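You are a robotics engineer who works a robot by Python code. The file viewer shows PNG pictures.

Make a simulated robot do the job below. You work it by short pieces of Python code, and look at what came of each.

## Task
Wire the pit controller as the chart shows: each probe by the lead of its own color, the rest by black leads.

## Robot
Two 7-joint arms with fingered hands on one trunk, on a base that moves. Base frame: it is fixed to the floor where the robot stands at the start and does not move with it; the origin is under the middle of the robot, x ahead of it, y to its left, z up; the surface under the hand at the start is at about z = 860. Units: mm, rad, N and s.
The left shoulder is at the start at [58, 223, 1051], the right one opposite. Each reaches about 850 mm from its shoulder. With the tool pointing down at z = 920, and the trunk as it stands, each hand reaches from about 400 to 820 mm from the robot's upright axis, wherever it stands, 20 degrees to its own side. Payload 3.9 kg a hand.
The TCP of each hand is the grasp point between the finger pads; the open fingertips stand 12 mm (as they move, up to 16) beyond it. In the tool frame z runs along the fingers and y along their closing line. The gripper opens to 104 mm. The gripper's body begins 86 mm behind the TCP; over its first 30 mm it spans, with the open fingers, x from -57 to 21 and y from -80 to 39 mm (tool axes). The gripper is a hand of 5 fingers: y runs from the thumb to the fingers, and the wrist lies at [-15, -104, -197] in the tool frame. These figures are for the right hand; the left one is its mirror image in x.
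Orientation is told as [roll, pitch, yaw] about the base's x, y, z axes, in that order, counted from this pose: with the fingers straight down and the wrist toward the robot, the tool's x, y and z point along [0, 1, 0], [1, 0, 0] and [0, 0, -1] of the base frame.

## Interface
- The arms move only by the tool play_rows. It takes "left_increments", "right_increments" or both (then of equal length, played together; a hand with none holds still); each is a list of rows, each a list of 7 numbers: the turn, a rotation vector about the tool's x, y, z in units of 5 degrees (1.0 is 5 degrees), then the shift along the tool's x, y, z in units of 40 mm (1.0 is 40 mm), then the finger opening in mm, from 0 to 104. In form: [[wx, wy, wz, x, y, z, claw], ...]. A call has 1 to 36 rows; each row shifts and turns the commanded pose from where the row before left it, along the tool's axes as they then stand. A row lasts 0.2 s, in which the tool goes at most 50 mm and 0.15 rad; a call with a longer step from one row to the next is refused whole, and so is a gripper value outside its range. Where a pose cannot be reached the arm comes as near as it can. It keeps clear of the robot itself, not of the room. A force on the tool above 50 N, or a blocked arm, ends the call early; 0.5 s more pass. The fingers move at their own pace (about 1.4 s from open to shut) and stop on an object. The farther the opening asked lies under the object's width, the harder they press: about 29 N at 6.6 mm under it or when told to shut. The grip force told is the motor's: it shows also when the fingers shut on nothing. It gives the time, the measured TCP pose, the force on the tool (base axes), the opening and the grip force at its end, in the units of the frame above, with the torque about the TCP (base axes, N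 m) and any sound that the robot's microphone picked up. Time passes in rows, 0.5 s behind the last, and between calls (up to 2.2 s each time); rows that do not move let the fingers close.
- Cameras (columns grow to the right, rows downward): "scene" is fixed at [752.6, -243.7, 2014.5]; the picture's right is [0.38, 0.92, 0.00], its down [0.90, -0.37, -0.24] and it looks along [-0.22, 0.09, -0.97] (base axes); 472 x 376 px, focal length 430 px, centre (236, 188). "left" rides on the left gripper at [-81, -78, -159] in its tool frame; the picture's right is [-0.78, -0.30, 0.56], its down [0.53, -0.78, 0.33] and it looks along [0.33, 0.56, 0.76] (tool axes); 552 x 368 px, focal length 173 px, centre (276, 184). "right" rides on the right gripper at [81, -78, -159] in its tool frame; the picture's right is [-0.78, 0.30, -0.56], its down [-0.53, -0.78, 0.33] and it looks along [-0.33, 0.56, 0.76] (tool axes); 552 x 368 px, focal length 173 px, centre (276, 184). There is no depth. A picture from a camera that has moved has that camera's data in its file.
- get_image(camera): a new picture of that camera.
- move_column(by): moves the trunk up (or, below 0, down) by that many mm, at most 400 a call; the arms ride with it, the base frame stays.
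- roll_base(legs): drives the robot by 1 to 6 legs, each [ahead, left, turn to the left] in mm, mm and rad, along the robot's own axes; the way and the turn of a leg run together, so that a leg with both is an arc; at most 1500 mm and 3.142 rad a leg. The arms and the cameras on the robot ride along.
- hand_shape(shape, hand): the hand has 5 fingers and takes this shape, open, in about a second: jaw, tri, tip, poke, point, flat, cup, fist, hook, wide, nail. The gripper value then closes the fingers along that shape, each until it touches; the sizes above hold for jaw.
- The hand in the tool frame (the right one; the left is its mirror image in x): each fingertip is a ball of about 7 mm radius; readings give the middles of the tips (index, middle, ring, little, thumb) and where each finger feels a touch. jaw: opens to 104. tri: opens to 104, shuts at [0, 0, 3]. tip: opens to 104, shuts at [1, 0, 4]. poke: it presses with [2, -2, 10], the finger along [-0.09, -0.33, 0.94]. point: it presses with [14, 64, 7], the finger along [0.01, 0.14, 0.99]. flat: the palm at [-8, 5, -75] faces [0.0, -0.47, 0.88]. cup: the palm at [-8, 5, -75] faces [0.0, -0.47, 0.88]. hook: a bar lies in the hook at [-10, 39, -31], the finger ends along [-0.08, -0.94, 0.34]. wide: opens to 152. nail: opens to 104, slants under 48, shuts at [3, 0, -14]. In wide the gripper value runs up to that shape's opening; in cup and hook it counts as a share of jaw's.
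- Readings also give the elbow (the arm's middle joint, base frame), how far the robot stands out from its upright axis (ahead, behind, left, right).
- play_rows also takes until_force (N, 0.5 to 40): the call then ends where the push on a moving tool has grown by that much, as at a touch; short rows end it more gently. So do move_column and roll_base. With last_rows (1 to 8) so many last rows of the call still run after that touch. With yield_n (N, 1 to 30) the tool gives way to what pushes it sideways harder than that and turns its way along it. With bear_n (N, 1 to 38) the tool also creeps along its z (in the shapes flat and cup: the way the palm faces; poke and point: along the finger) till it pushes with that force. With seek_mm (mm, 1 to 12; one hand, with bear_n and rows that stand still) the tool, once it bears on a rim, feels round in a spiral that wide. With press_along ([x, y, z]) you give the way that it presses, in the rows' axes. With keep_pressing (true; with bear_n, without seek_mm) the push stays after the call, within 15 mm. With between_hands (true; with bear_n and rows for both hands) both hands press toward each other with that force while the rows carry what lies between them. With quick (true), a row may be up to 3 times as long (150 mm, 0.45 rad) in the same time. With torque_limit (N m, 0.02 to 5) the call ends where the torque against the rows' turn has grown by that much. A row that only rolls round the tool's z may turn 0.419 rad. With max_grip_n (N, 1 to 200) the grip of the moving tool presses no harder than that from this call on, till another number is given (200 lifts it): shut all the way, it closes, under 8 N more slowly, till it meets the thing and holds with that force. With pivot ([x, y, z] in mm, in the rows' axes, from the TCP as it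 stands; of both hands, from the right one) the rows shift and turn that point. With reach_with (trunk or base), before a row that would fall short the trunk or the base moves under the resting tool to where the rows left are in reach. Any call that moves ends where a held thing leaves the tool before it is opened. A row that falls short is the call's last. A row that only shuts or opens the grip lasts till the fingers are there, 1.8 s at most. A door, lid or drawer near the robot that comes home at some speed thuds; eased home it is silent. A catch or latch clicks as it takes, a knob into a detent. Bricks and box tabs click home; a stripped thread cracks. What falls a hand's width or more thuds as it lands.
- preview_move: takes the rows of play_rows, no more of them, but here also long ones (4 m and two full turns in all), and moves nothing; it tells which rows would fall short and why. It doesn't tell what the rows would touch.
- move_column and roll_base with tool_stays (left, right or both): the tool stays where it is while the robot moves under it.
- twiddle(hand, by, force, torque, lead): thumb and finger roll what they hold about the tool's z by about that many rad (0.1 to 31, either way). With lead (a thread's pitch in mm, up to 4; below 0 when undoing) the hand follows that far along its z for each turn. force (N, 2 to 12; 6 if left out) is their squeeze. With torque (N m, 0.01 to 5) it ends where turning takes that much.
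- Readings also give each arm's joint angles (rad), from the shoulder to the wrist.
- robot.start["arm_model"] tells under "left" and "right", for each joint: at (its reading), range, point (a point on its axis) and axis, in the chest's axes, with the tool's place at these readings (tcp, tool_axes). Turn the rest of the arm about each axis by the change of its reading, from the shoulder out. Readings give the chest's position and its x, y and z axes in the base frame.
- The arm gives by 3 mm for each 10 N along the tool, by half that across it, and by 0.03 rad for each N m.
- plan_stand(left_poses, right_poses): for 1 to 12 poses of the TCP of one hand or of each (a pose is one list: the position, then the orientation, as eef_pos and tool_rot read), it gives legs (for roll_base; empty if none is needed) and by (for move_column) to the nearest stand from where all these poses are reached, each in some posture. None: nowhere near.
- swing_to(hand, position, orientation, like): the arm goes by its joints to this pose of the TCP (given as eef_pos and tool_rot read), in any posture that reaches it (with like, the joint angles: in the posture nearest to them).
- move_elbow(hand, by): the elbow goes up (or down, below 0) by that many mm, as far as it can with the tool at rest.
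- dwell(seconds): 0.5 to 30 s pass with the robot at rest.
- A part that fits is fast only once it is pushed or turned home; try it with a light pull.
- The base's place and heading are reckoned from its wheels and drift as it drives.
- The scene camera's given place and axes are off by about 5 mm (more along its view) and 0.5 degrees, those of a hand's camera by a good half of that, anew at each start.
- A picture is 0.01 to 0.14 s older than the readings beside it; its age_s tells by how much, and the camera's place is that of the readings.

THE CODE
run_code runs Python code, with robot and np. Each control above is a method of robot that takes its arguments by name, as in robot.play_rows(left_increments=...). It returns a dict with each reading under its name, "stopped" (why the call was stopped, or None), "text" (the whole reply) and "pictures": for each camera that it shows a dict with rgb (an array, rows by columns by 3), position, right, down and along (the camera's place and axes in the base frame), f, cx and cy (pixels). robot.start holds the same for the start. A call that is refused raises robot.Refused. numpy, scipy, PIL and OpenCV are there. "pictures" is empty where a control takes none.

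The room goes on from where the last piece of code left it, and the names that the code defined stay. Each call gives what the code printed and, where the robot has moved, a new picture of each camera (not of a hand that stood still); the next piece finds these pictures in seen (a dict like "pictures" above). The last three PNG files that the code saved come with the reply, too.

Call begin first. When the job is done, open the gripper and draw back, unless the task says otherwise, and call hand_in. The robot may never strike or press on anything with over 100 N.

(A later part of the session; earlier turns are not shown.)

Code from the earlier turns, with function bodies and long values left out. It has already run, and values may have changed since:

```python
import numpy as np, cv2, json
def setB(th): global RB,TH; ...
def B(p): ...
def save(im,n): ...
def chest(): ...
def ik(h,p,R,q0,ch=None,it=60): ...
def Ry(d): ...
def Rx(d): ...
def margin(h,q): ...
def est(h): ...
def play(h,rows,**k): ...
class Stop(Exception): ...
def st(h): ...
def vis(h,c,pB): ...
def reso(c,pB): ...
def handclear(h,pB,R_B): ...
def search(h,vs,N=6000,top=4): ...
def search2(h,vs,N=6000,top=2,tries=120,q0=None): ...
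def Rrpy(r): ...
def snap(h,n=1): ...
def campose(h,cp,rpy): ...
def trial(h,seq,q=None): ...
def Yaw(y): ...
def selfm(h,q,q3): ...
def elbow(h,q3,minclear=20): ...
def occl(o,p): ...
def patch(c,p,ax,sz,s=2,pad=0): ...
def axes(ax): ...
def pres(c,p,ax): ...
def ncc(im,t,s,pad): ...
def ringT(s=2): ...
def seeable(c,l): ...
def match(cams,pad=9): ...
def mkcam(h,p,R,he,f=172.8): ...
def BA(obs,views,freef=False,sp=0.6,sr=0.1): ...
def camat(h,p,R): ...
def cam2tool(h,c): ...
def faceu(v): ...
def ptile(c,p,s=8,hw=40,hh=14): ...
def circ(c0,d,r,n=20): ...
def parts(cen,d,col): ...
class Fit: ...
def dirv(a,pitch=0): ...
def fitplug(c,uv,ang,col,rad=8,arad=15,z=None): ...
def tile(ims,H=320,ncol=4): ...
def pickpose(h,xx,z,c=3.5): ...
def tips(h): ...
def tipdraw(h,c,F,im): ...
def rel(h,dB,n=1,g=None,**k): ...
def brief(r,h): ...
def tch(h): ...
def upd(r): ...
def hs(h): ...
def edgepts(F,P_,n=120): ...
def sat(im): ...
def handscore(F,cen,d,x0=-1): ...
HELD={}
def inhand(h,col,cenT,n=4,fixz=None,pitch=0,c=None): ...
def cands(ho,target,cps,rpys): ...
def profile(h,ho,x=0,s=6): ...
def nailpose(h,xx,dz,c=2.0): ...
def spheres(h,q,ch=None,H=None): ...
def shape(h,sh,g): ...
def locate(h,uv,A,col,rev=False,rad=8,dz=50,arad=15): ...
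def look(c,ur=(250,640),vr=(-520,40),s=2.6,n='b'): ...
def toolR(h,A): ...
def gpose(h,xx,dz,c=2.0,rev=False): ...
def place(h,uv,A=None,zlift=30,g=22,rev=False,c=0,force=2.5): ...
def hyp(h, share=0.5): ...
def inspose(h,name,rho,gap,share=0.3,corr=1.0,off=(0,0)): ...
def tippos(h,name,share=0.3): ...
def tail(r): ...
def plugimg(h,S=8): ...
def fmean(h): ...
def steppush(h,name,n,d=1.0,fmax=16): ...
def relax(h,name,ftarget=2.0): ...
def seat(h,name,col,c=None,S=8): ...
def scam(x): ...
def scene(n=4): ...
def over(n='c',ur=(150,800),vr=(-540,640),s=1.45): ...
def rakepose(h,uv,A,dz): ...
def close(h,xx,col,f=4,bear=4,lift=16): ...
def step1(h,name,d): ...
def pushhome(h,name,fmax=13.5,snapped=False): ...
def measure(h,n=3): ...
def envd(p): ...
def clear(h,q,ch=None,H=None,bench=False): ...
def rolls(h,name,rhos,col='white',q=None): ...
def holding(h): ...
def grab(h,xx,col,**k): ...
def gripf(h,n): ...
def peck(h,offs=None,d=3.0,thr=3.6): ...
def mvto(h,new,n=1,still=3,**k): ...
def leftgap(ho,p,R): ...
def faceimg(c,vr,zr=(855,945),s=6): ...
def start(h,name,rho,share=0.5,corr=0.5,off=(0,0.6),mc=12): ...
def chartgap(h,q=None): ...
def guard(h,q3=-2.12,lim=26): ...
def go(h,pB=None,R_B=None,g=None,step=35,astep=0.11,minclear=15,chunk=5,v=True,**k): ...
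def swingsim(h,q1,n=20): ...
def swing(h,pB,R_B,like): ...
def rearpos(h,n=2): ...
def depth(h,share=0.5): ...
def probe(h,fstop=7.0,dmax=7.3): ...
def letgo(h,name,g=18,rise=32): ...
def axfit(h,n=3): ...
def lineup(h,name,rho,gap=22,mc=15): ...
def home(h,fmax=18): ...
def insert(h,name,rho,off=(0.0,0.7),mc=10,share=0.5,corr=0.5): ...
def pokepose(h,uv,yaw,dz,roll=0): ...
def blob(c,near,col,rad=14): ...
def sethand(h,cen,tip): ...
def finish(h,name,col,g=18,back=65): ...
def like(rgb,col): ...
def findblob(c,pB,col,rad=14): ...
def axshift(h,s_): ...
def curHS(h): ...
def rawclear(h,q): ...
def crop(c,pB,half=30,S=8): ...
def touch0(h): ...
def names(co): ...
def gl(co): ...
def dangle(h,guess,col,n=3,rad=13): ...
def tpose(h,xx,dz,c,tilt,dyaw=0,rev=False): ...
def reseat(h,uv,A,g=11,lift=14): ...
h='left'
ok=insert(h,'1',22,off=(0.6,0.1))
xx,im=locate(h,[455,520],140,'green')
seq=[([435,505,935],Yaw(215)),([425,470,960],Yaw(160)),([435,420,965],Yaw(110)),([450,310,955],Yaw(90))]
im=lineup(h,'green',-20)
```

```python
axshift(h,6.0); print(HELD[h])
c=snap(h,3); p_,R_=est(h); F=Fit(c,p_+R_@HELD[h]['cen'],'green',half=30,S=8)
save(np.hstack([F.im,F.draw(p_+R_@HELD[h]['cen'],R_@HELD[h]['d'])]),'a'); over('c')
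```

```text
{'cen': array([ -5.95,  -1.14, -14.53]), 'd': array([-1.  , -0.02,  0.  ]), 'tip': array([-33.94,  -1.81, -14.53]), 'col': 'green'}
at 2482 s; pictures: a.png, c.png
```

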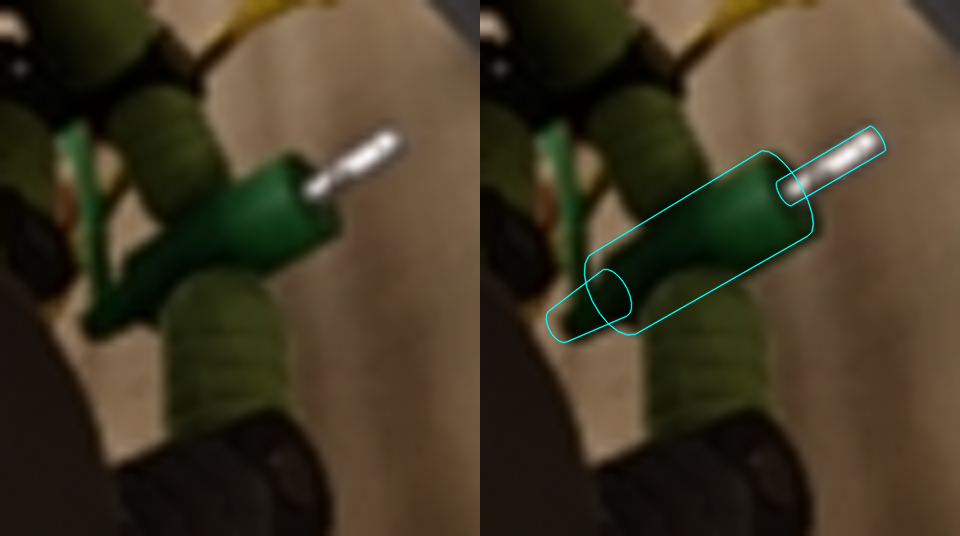

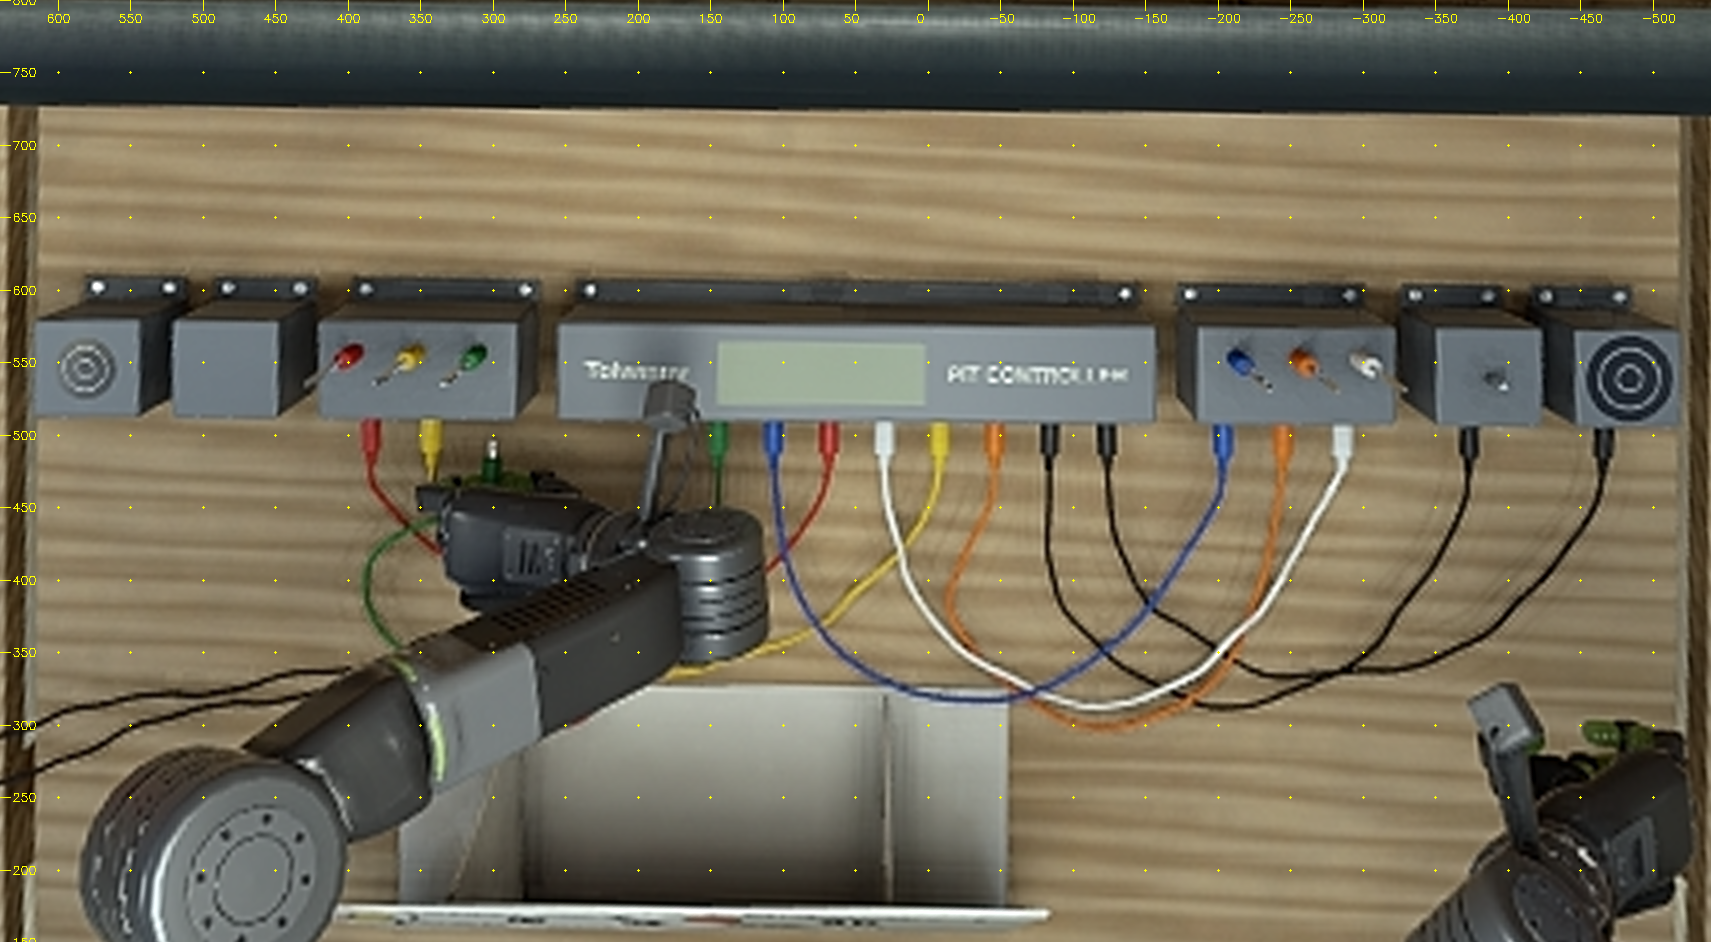

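```python
axshift(h,0.5)
ok=insert(h,'green',-20,off=(0.0,0.3)); print(ok)
if ok: finish(h,'green','green',g=18); over('c')
```

```text
end clearance (20.8, 'dev', 'f17') 0.24
   c [-3.  0.  0.] F [ 0.1  0.3 -0.2] w 6.0 
   c [-1.  0.  0.] F [ 0.1 -0.3  0.1] w 6.0 
   c [0.4 0.  0. ] F [ 0.  -0.2 -0.3] w 6.0 
   c [1.8 0.  0. ] F [-0.8  0.7  0. ] w 6.0 
   c [3.2 0.2 0. ] F [-2.7  0.3  0.2] w 6.0 
   c [4.6 0.2 0. ] F [-3.3  0.6  0. ] w 6.0 
   c [6.  0.2 0. ] F [-5.1  0.6  0.2] w 6.0 
  hand depth 5.9 slip 0.5 -> pin 5.4
   c [7.3 0.2 0. ] F [-3.4  0.8  0.4] w 6.0 
   c [8.6 0.2 0. ] F [-5.1  0.5 -0. ] w 6.0 
   c [9.9 0.2 0. ] F [-6.   0.4  0.3] w 6.0 
   c [11.2  0.2  0. ] F [-7.3  0.9  0.3] w 5.8 
   c [12.5  0.3  0. ] F [-8.3  0.9  0.9] w 6.2 
   c [13.8  0.5  0.2] F [-10.1   0.2   0.9] w 5.9 
   c [15.1  0.5  0.3] F [-12.1   0.1   0.9] w 5.9 
   c [16.4  0.5  0.5] F [-10.4   0.   -0.3] w 5.8 snap
   c [17.3  0.5  0.5] F [-10.3  -0.4  -0.1] w 5.8 
   c [18.2  0.5  0.5] F [-10.1  -0.4   0.2] w 5.8 
   c [19.1  0.5  0.5] F [-10.9   0.2   0.3] w 5.8 
True
   c [15.6  0.5  0.5] F [-6.6  0.1  0. ] w 5.8 
   c [12.3  0.5  0.5] F [-0.3 -0.3 -0.3] w 5.9 
    tips [[-3.7, 15.7, -12.9], [-3.5, -16.6, -15.3]] touch None mean [ 0.1 -0.4 -0. ] {}
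l t=2507 [502.7 288.4 918.3] rpy [ -1.1 -20.   89.9] F [ 0.8 -0.4 -0.2] w 18.1 gf 0.0 q [ 1.57  0.24 -2.29  1.54 -1.8   1.81 -0.21] (28.9, 'dev', 'f15') 
  seat green gap 1.75 score 0.32 cam [  -8. -133.  156.]
at 2508 s; pictures: scene, left, a.png, c.png
```

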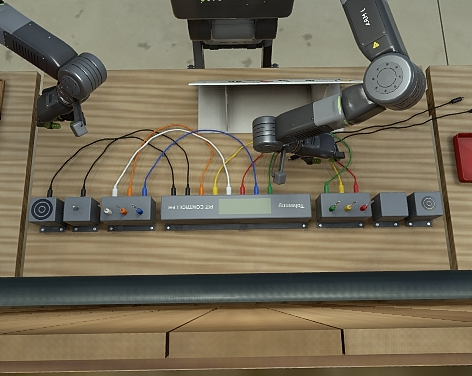

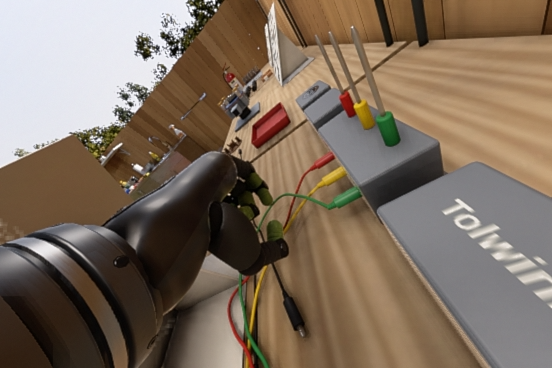

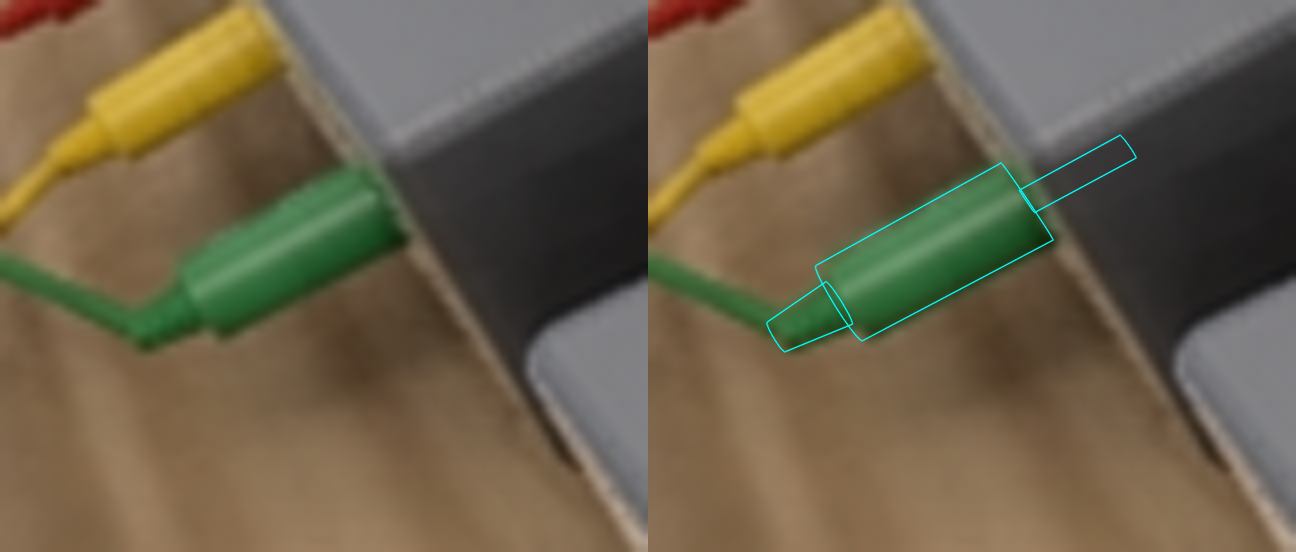

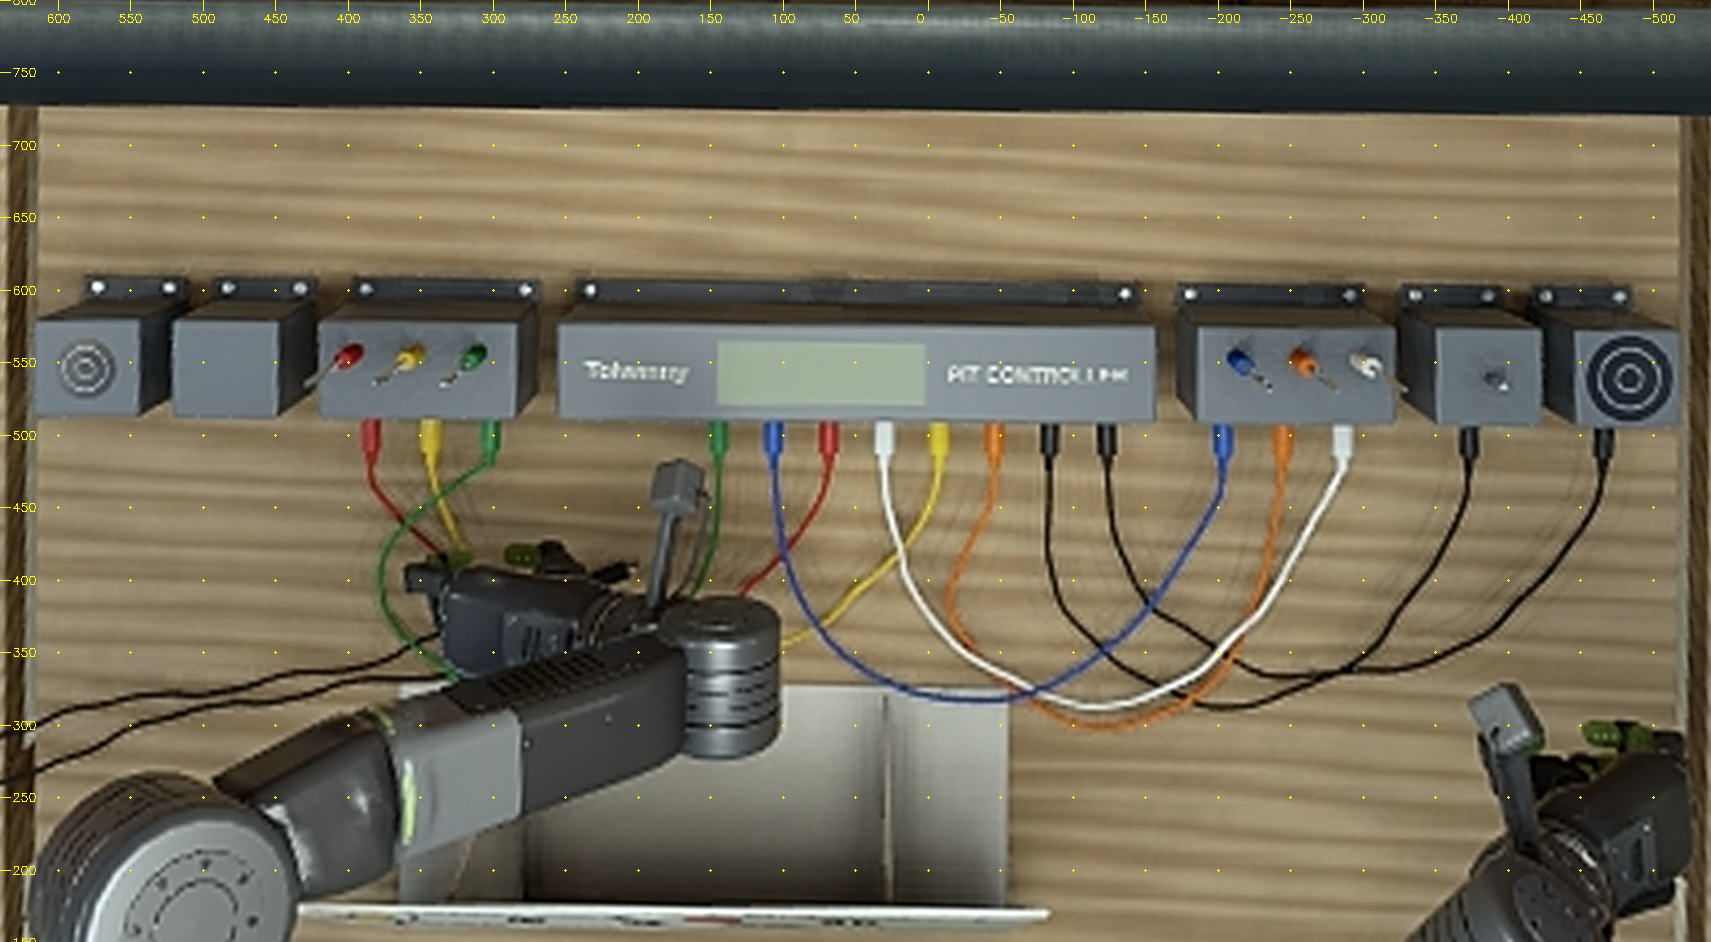

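```python
go(h,[440,300,1020],Yaw(90),g=22,v=False)
seq=[([430,500,1050],Yaw(120)),([330,680,1010],Yaw(175))]
liftK=[([290,750,960],Yaw(170)),([310,770,1060],Yaw(110)),([330,780,1170],Yaw(60)),([380,720,1280],Ry(-10)@Yaw(40)),([440,560,1370],Ry(-20)@Yaw(20)),([460,500,1440],Ry(-27)@Yaw(12))]
q=trial(h,seq+[gpose(h,np.r_[270,755,98],50,18),gpose(h,np.r_[270,755,98],0,2)]+liftK)
```

```text
l [ 430  500 1050] [  0.   0. 120.] True (64.7, 'chart', 'f9') 0.14 [ 2.02  1.11 -2.24  1.84 -1.7   1.87 -0.4 ] sees [553] [374] res 0.04
l [ 330  680 1010] [  0.   0. 175.] True (124.6, 'chart', 'f19') 0.09 [ 1.97  1.4  -2.3   1.3  -1.56  1.9  -0.23] sees [] [] res 0.00
l [273. 734. 904.] [   0.    0. -172.] True (74.5, 'table', 'f0') 0.16 [ 1.61  1.33 -2.4   0.96 -1.28  1.56 -0.32] sees [] [] res 0.00
l [271. 750. 854.] [   0.    0. -172.] True (24.5, 'table', 'f0') 0.16 [ 1.32  1.18 -2.38  0.7  -1.06  1.45 -0.47] sees [] [] res 0.00
l [290 750 960] [  0.   0. 170.] True (45.7, 'table', 'f0') 0.12 [ 1.9   1.42 -2.44  1.12 -1.59  1.68 -0.5 ] sees [] [] res 0.00
l [ 310  770 1060] [  0.   0. 110.] True (139.5, 'table', 'f0') 0.13 [ 2.2   1.8  -2.11  1.6  -2.35  1.75 -1.47] sees [] [] res 0.00
l [ 330  780 1170] [ 0.  0. 60.] True (215.8, 'chart', 'upper') 0.28 [ 2.27  1.88 -1.74  1.59 -2.2   1.57 -2.53] sees [] [] res 0.00
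l [ 380  720 1280] [-6. -8. 40.] True (215.8, 'chart', 'upper') 0.28 [ 2.39  1.76 -1.59  1.61 -1.99  1.6  -2.72] sees [553] [461] res 0.17
l [ 440  560 1370] [ -7. -19.  21.] True (214.9, 'chart', 'upper') 0.3 [ 2.45  1.58 -1.56  1.86 -1.8   1.55 -2.57] sees [553] [291] res 0.15
l [ 460  500 1440] [ -6. -26.  13.] True (214.4, 'chart', 'upper') 0.44 [ 2.49  1.43 -1.52  1.84 -1.75  1.51 -2.55] sees [553] [216] res 0.17
at 2509 s; pictures: scene, left
```

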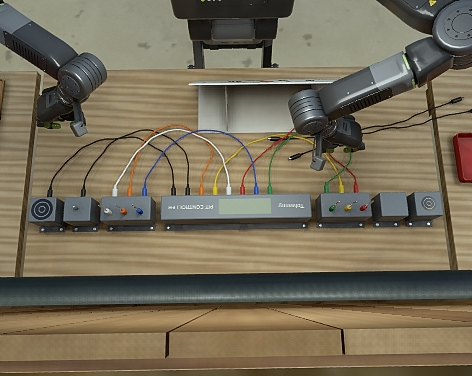

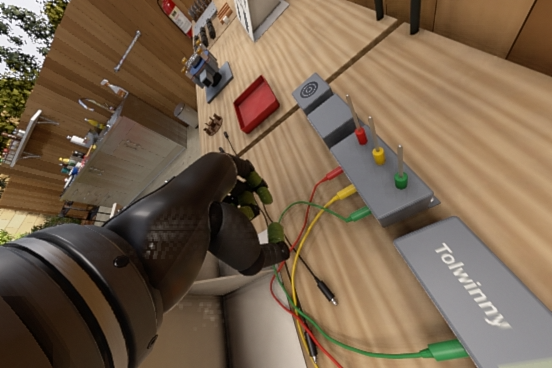

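```python
q0_=trial(h,seq+[gpose(h,np.r_[270,755,98],50,18),gpose(h,np.r_[270,755,98],0,2)])
for liftK in ([([300,745,930],Yaw(180)),([400,715,1000],Rx(8)@Yaw(150)),([470,690,1110],Rx(15)@Yaw(105)),([490,660,1240],Rx(20)@Ry(-10)@Yaw(65)),([490,630,1340],Rx(20)@Ry(-18)@Yaw(40)),([470,520,1430],Rx(10)@Ry(-25)@Yaw(18))],
              [([300,745,930],Yaw(180)),([400,715,1000],Rx(15)@Yaw(150)),([470,700,1110],Rx(28)@Yaw(110)),([480,680,1240],Rx(32)@Ry(-5)@Yaw(75)),([480,640,1340],Rx(28)@Ry(-12)@Yaw(50)),([465,520,1430],Rx(10)@Ry(-22)@Yaw(22))]):
    print(); trial(h,liftK,q0_)
```

```text
l [ 430  500 1050] [  0.   0. 120.] True (64.7, 'chart', 'f9') 0.14 [ 2.02  1.11 -2.24  1.84 -1.7   1.87 -0.4 ] sees [553] [374] res 0.04
l [ 330  680 1010] [  0.   0. 175.] True (124.6, 'chart', 'f19') 0.09 [ 1.97  1.4  -2.3   1.3  -1.56  1.9  -0.23] sees [] [] res 0.00
l [273. 734. 904.] [   0.    0. -172.] True (74.5, 'table', 'f0') 0.16 [ 1.61  1.33 -2.4   0.96 -1.28  1.56 -0.32] sees [] [] res 0.00
l [271. 750. 854.] [   0.    0. -172.] True (24.5, 'table', 'f0') 0.16 [ 1.32  1.18 -2.38  0.7  -1.06  1.45 -0.47] sees [] [] res 0.00

l [300 745 930] [  0.   0. 180.] True (43.5, 'table', 'f0') 0.13 [ 1.7   1.29 -2.43  0.93 -1.34  1.6  -0.43] sees [] [] res 0.00
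l [ 400  715 1000] [ -7.  -4. 150.] True (112.2, 'table', 'f0') 0.1 [ 1.93  1.18 -2.47  1.2  -1.7   1.66 -0.51] sees [] [] res 0.00
l [ 470  690 1110] [ -4. -14. 106.] True (161.2, 'pole', 'cam') 0.02 [ 2.28  1.18 -2.55  1.53 -2.11  1.68 -1.02] sees [] [] res 0.00
l [ 490  660 1240] [ -0. -22.  63.] True (167.7, 'pole', 'cam') 0.0 [ 2.76  1.44 -2.53  1.84 -2.41  1.57 -1.79] sees [553] [553] res 0.04
l [ 490  630 1340] [  5. -26.  36.] True (214.2, 'chart', 'upper') 0.0 [ 2.97  1.5  -2.38  1.85 -2.24  1.44 -2.36] sees [553] [553] res 0.10
l [ 470  520 1430] [  2. -27.  15.] True (215.8, 'chart', 'upper') 0.0 [ 2.97  1.38 -2.11  1.86 -1.83  1.45 -2.53] sees [553] [333] res 0.17

l [300 745 930] [  0.   0. 180.] True (43.5, 'table', 'f0') 0.13 [ 1.7   1.29 -2.43  0.93 -1.34  1.6  -0.43] sees [] [] res 0.00
l [ 400  715 1000] [-13.  -7. 151.] True (112.3, 'table', 'f0') 0.07 [ 1.94  1.16 -2.5   1.27 -1.77  1.67 -0.37] sees [] [] res 0.00
l [ 470  700 1110] [-10. -26. 112.] True (156.2, 'pole', 'cam') 0.0 [ 2.17  1.11 -2.57  1.53 -2.23  1.76 -0.8 ] sees [] [] res 0.00
l [ 480  680 1240] [  4. -32.  72.] True (161.6, 'pole', 'cam') 0.0 [ 2.64  1.34 -2.56  1.83 -2.57  1.71 -1.6 ] sees [] [] res 0.00
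l [ 480  640 1340] [ 11. -29.  44.] True (214.1, 'chart', 'upper') 0.02 [ 2.93  1.42 -2.43  1.88 -2.38  1.57 -2.2 ] sees [553] [553] res 0.09
l [ 465  520 1430] [  1. -24.  20.] True (215.8, 'chart', 'upper') 0.0 [ 2.97  1.34 -2.12  1.85 -1.83  1.52 -2.46] sees [553] [333] res 0.14
at 2509 s; pictures: none, as the robot has not moved
```

```python
qb=np.array([2.3,1.2,-2.0,1.7,-1.8,1.6,-1.2]); ch=chest()
for P_ in ([450,680,1080],[480,640,1200],[485,610,1310],[475,560,1390]):
    out=[]
    for yaw in (140,110,80,50,25):
        for rx in (0,15,30):
            for ry in (0,-15,-30):
                R_=Rx(rx)@Ry(ry)@Yaw(yaw); q_,ok=ik('left',B(np.array(P_,float)),RB@R_,qb.copy(),ch,it=60)
                if not ok: continue
                q_=selfm('left',q_,-1.95)[-1]
                out.append((round(min(1.55-q_[1],margin('left',q_)),2),yaw,rx,ry,q_.round(2)))
    out.sort(key=lambda t:-t[0]); print(P_)
    seen_=set()
    for o in out:
        if o[1] not in seen_: print('   ',o); seen_.add(o[1])
```

```text
[450, 680, 1080]
    (np.float64(0.21), 110, 0, 0, array([ 1.87,  1.34, -1.95,  1.46, -2.08,  1.77, -1.15]))
    (np.float64(0.19), 140, 0, -15, array([ 1.9 ,  1.36, -1.95,  1.4 , -1.89,  1.78, -0.65]))
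    (np.float64(0.12), 80, 30, 0, array([ 1.69,  1.43, -1.95,  1.85, -2.72,  1.74, -1.3 ]))
    (np.float64(-0.06), 50, 30, 0, array([ 1.75,  1.61, -1.95,  1.94, -2.76,  1.4 , -1.83]))
    (np.float64(-0.17), 25, 30, 0, array([ 1.86,  1.72, -1.96,  1.93, -2.59,  1.11, -2.38]))
[480, 640, 1200]
    (np.float64(0.2), 80, 0, 0, array([ 2.2 ,  1.35, -1.95,  1.59, -2.1 ,  1.79, -1.66]))
    (0.13, 140, 0, -30, array([ 2.22,  1.36, -1.95,  1.53, -1.86,  1.88, -0.54]))
    (0.12, 110, 0, -15, array([ 2.19,  1.34, -1.95,  1.59, -2.05,  1.88, -1.06]))
    (np.float64(0.07), 50, 30, 0, array([ 2.1 ,  1.48, -1.95,  1.95, -2.57,  1.64, -2.04]))
    (np.float64(-0.02), 25, 0, 0, array([ 2.33,  1.57, -1.95,  1.61, -1.84,  1.37, -2.69]))
[485, 610, 1310]
    (np.float64(0.24), 50, 0, 0, array([ 2.48,  1.31, -1.95,  1.54, -1.93,  1.73, -2.22]))
    (np.float64(0.17), 25, 0, 0, array([ 2.53,  1.38, -1.95,  1.5 , -1.76,  1.58, -2.67]))
    (0.16, 80, 0, -15, array([ 2.47,  1.32, -1.95,  1.66, -2.07,  1.84, -1.58]))
    (0.09, 110, 0, -30, array([ 2.5 ,  1.31, -2.  ,  1.66, -1.99,  1.92, -0.97]))
    (0.04, 140, 30, -30, array([ 2.66,  1.07, -2.46,  1.73, -2.  ,  1.97, -0.35]))
[475, 560, 1390]
    (0.29, 25, 0, 0, array([ 2.66,  1.21, -1.95,  1.45, -1.67,  1.72, -2.6 ]))
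    (np.float64(0.25), 50, 0, -15, array([ 2.69,  1.3 , -1.95,  1.7 , -1.92,  1.74, -2.03]))
    (0.14, 80, 0, -30, array([ 2.66,  1.3 , -1.95,  1.8 , -2.03,  1.87, -1.39]))
    (0.02, 110, 30, -30, array([ 2.85,  1.02, -2.45,  1.9 , -2.12,  1.98, -0.83]))
    (0.01, 140, 30, -30, array([ 2.83,  0.84, -2.53,  1.67, -1.76,  2.  , -0.37]))
at 2509 s; pictures: none, as the robot has not moved
```

```python
for p_,R_ in seq: go(h,p_,R_,v=False)
xx,im=locate(h,[270,755],98,'black'); save(im,'a'); st(h)
```

```text
plug [271.7 754.4  98.6] score 85.21
l t=2516 [273.6 734.4 903.8] rpy [   0.1    0.2 -172.1] F [-0.1 -0.5  0.4] w 21.9 gf 0.1 q [ 1.42  1.36 -2.11  0.96 -1.38  1.62 -0.31] (74.2, 'table', 'f0')
at 2516 s; pictures: scene, left, a.png
```

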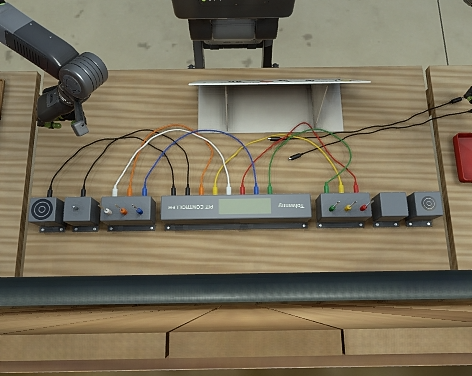

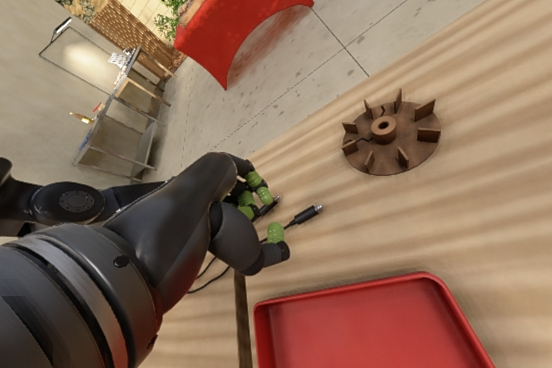

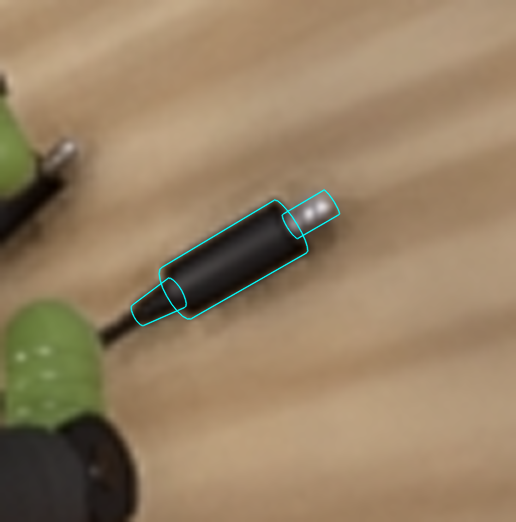

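```python
grab(h,xx,'black',c=3,mc=7); gripf(h,12); hs(h)
liftK=[([285,750,935],Yaw(182)),([380,720,1005],Yaw(150)),([445,685,1085],Yaw(112)),([475,645,1200],Yaw(78)),([482,615,1310],Yaw(50)),([475,545,1400],Ry(-10)@Yaw(25)),([462,495,1440],Ry(-20)@Yaw(14))]
trial(h,liftK)
for p_,R_ in liftK[:4]: go(h,p_,R_,step=18); hs(h)
over('c',vr=(-100,760),s=2)
```

```text
l t=2520 [271.8 748.7 853.7] rpy [   0.2   -0.2 -171.5] F [-0.4  0.5 -0.3] w 22.0 gf 0.1 q [ 1.19  1.21 -2.1   0.7  -1.21  1.51 -0.44] (23.5, 'table', 'f0') stopped in row 6 (left hand): the force on the tool changed by as much as was asked; the commanded pose now lies on the row's line, as far along as the tool got
    tips [[-2.4, 18.2, -14.2], [-3.0, -19.1, -15.4]] touch None mean None {}
    tips [[-2.8, 9.9, -13.9], [-2.7, -13.3, -16.0]] touch [[-3.5, 6.2, -12.8], None, None, None, [-3.2, -6.7, -14.8]] mean [0.2 0.2 1.4] {}
l t=2524 [272.1 749.1 865.3] rpy [   0.2   -0.2 -171.5] F [-0.4  0.2  1.1] w 7.0 gf 5.3 q [ 1.24  1.24 -2.1   0.74 -1.25  1.53 -0.42] (35.2, 'table', 'f0') 
    tips [[-3.5, 9.6, -13.4], [-2.7, -13.3, -16.0]] touch [[-3.2, 5.2, -12.6], None, None, None, [-3.1, -6.7, -13.7]] mean None {}
    tips [[-3.6, 9.4, -13.8], [-2.7, -13.3, -16.0]] touch [[-3.0, 3.7, -12.4], None, None, None, [-3.4, -8.8, -14.3]] mean [ 0.5  0.2 -0. ] {}
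l [285 750 935] [   0.    0. -178.] True (58.4, 'table', 'f0') 0.32 [ 1.51  1.37 -2.1   0.96 -1.49  1.69 -0.4 ] sees [] [] res 0.00
l [ 380  720 1005] [  0.   0. 150.] True (117.1, 'table', 'f0') 0.22 [ 1.73  1.31 -2.06  1.17 -1.8   1.79 -0.67] sees [] [] res 0.00
l [ 445  685 1085] [  0.   0. 112.] True (185.8, 'pole', 'cam') 0.2 [ 1.94  1.33 -2.02  1.44 -2.06  1.78 -1.14] sees [553] [553] res 0.06
l [ 475  645 1200] [ 0.  0. 78.] True (181.9, 'pole', 'cam') 0.21 [ 2.17  1.37 -1.91  1.6  -2.11  1.78 -1.71] sees [553] [461] res 0.01
l [ 482  615 1310] [ 0.  0. 50.] True (205.4, 'chart', 'upper') 0.23 [ 2.35  1.32 -1.78  1.54 -1.97  1.77 -2.24] sees [553] [333] res 0.03
l [ 475  545 1400] [-4. -9. 25.] True (210.7, 'chart', 'upper') 0.25 [ 2.47  1.31 -1.64  1.61 -1.79  1.7  -2.5 ] sees [553] [216] res 0.09
l [ 462  495 1440] [ -5. -19.  15.] True (215.4, 'chart', 'upper') 0.33 [ 2.52  1.33 -1.57  1.75 -1.72  1.61 -2.52] sees [553] [179] res 0.13
l t=2526 [285.3 749.5 934. ] rpy [  -0.1   -0.1 -177.9] F [-0.5  0.  -0.6] w 6.3 gf 12.1 q [ 1.49  1.37 -2.07  0.96 -1.5   1.69 -0.4 ] (103.9, 'table', 'f0') 
    tips [[-3.6, 9.4, -13.8], [-2.7, -13.3, -16.0]] touch [[-2.6, 4.2, -13.0], None, None, None, [-2.7, -8.1, -15.3]] mean None {}
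l t=2529 [ 379.8  720.1 1005.3] rpy [ -0.   -0.1 150.1] F [ 0.2 -0.5 -0.3] w 6.3 gf 12.0 q [ 1.69  1.32 -1.99  1.18 -1.82  1.81 -0.67] (177.1, 'table', 'f0') 
    tips [[-3.6, 9.4, -13.8], [-2.7, -13.3, -16.0]] touch [[-3.7, 3.6, -13.1], None, None, None, [-2.3, -7.8, -14.9]] mean None {}
l t=2532 [ 444.7  684.9 1085.3] rpy [ -0.1  -0.1 112. ] F [ 0.5  0.6 -0.5] w 6.3 gf 11.9 q [ 1.91  1.35 -1.98  1.46 -2.08  1.8  -1.14] (188.2, 'pole', 'cam') 
    tips [[-3.6, 9.4, -13.8], [-2.7, -13.3, -16.0]] touch [[-3.5, 4.5, -13.3], None, None, None, [-2.9, -8.5, -15.5]] mean None {}
l t=2534 [ 474.9  645.2 1200. ] rpy [-0. -0. 78.] F [-0.1  0.6 -1. ] w 5.7 gf 12.2 q [ 2.1   1.38 -1.82  1.6  -2.13  1.79 -1.72] (199.6, 'pole', 'cam') 
    tips [[-4.4, 7.7, -13.5], [-3.8, -13.4, -14.8]] touch [[-3.3, 4.4, -13.1], None, None, None, [-3.9, -8.1, -13.6]] mean None {}
at 2535 s; pictures: scene, left, c.png
```

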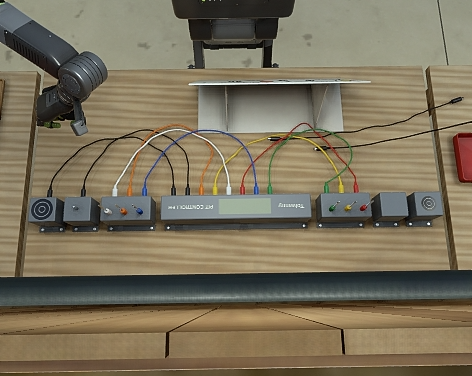

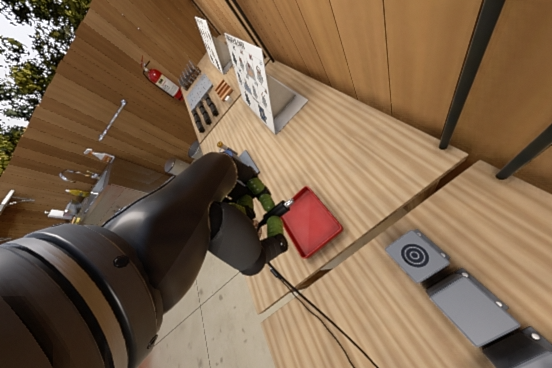

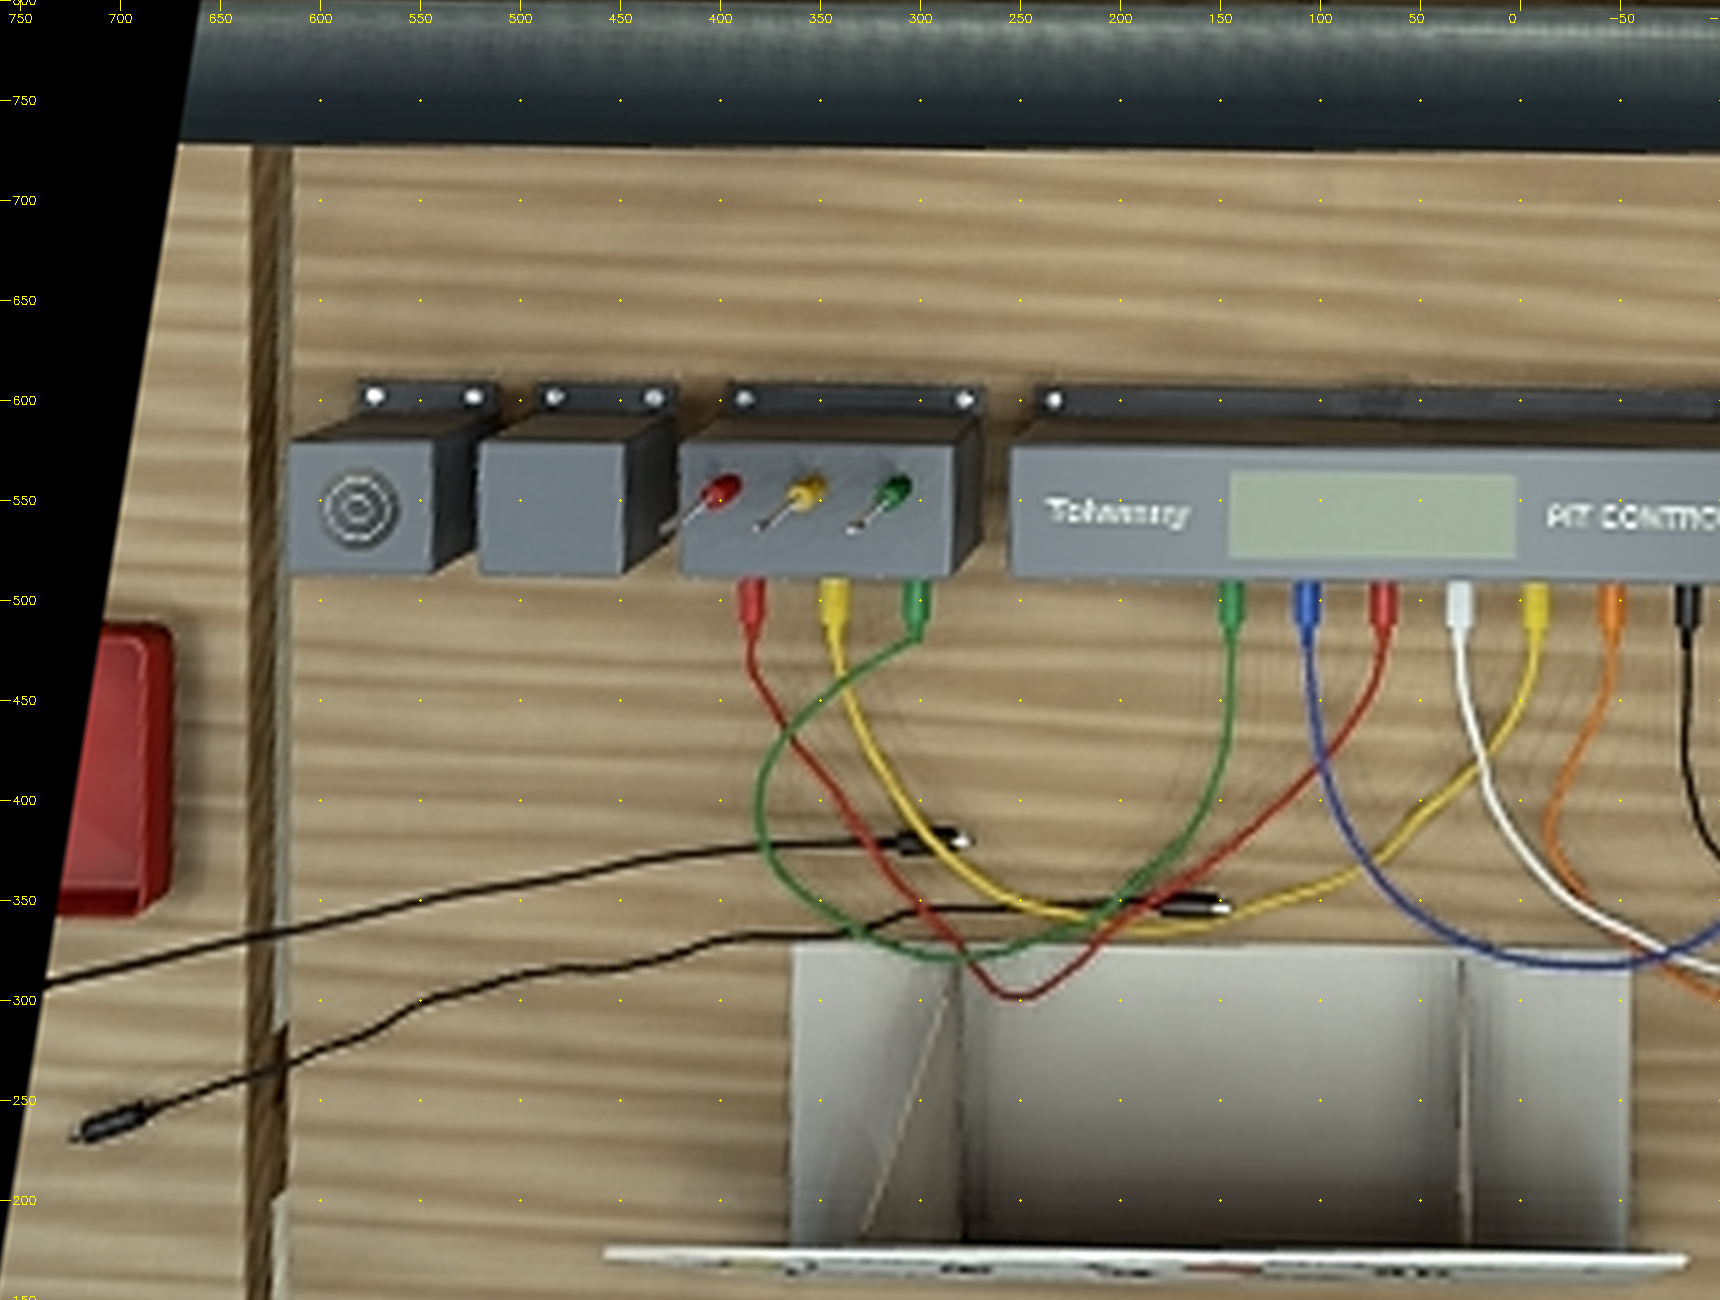

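```python
go(h,[480,635,1300],Yaw(52),step=12); hs(h); over('b',ur=(250,620),vr=(100,700),s=2)
go(h,[480,610,1350],Yaw(42),step=10); hs(h); over('c',ur=(250,620),vr=(100,700),s=2)
```

```text
l t=2539 [ 480.   635.8 1300.8] rpy [-0.1 -0.1 52. ] F [-0.5 -0.5 -1. ] w 5.4 gf 11.9 q [ 2.3   1.35 -1.73  1.51 -2.02  1.75 -2.26] (208.7, 'chart', 'upper') 
    tips [[-5.0, 7.8, -14.3], [-2.8, -13.0, -14.8]] touch [[-3.8, 4.3, -11.0], None, None, None, [-2.7, -7.6, -11.0]] mean None {}
l t=2542 [ 480.1  609.7 1349.9] rpy [ 0.   0.  42.1] F [-0.7  0.4 -0.2] w 4.4 gf 12.3 q [ 2.35  1.28 -1.66  1.45 -1.94  1.8  -2.42] (209.8, 'chart', 'upper') 
    tips [[-4.3, 8.2, -14.1], [-4.4, -12.8, -15.2]] touch [[-3.0, 2.7, -11.7], None, None, None, [-2.3, -7.4, -9.3]] mean None {}
at 2542 s; pictures: scene, left, b.png, c.png
```

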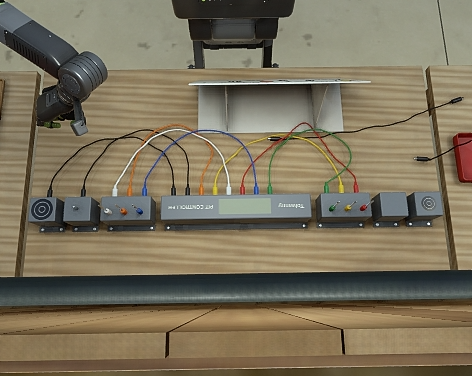

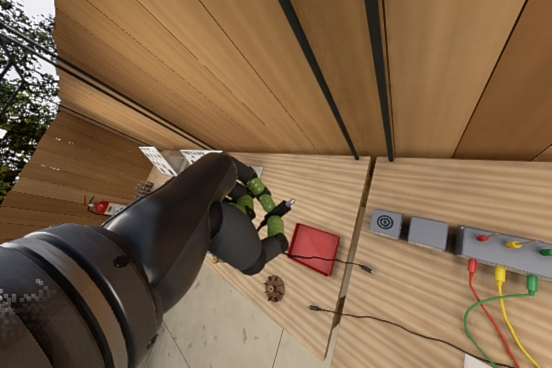

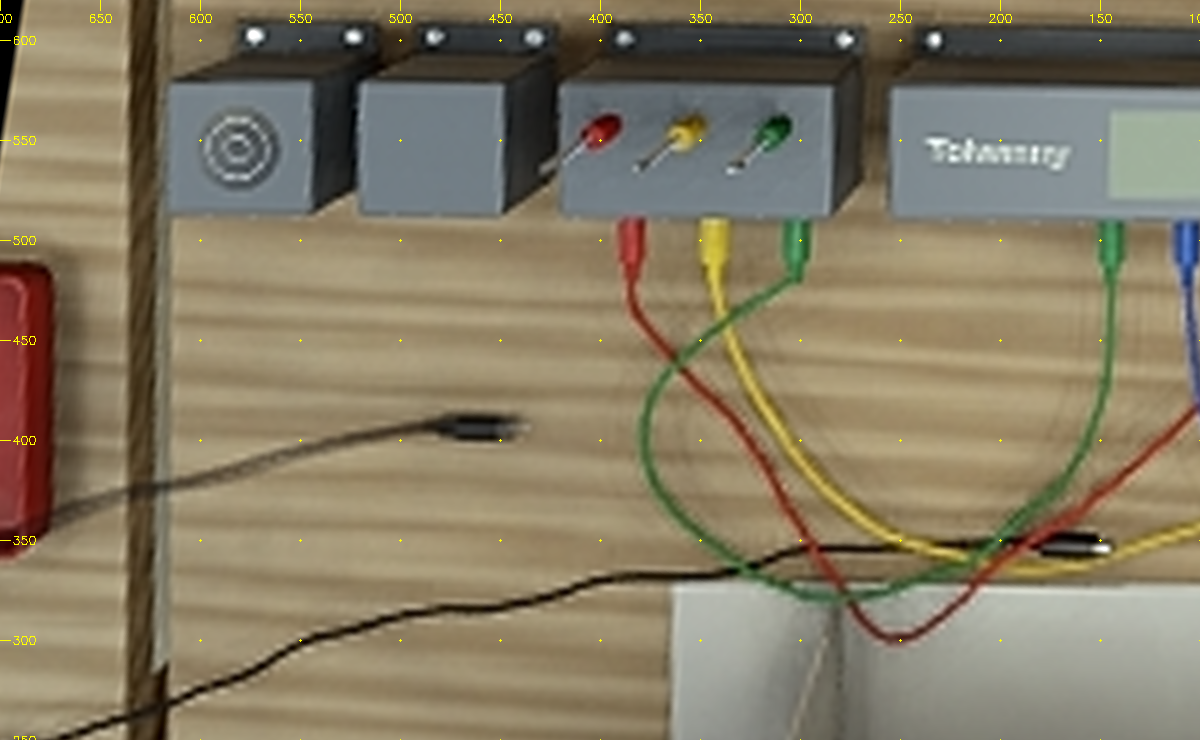

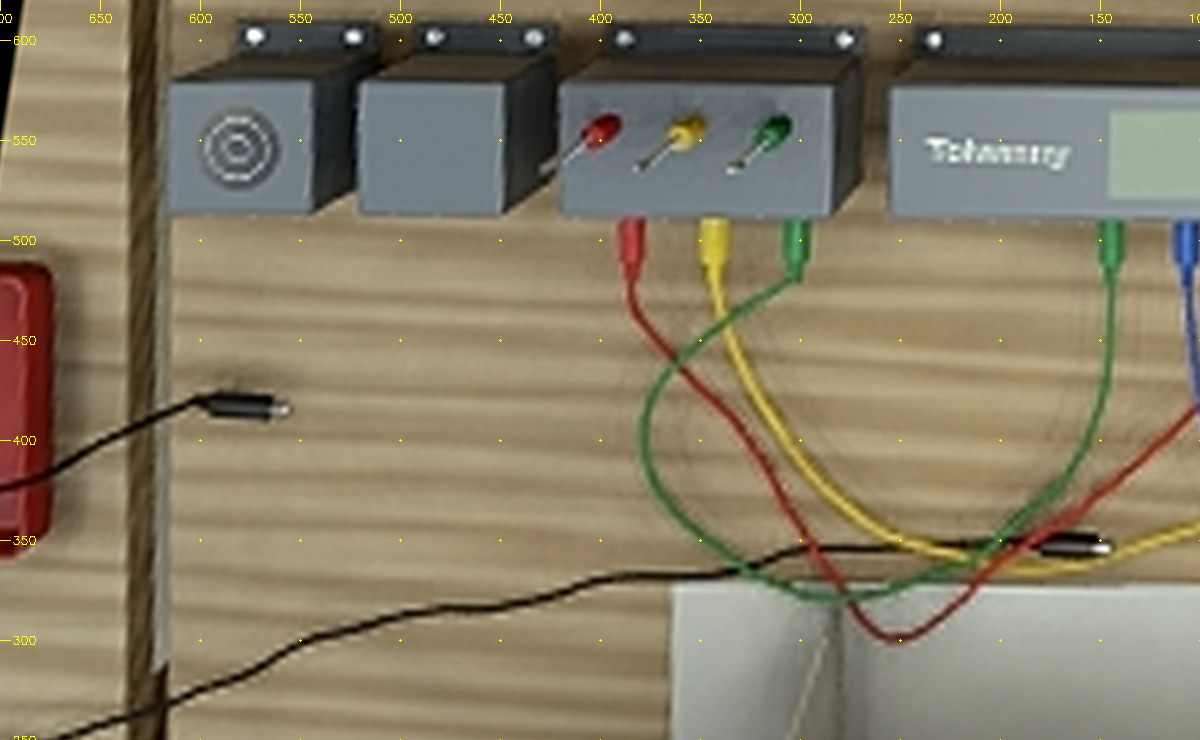

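```python
go(h,[488,560,1378],Yaw(42),step=16,v=False); hs(h)
c=scene(1); im0=crop(c,[430,560,875],36,6)
go(h,[488,480,1362],Yaw(42),step=16,v=False); hs(h)
c=scene(1); im1=crop(c,[430,560,875],36,6)
go(h,[478,360,1270],Yaw(45),step=22); hs(h)
c=scene(1); im2=crop(c,[430,560,875],36,6)
save(np.hstack([im0,im1,im2]),'a')
```

```text
tips [[-4.3, 7.9, -13.2], [-1.8, -11.8, -15.1]] touch [[-3.0, 3.7, -11.7], None, None, None, [-1.4, -6.6, -10.5]] mean None {}
    tips [[-4.3, 7.9, -13.2], [-1.8, -11.8, -15.1]] touch [[-2.7, 3.4, -10.5], None, None, None, [-1.2, -6.7, -10.3]] mean None {}
l t=2549 [ 478.1  359.7 1270.6] rpy [-0.  0. 45.] F [-0.1  0.2  0.2] w 4.1 gf 11.1 q [ 2.32  1.   -1.83  2.02 -1.7   1.85 -1.49] (201.0, 'chart', 'f14') 
    tips [[-4.3, 7.9, -13.2], [-2.7, -12.8, -15.5]] touch [[-2.6, 3.7, -12.2], None, None, None, [-1.3, -7.0, -9.8]] mean None {}
at 2549 s; pictures: scene, left, a.png
```

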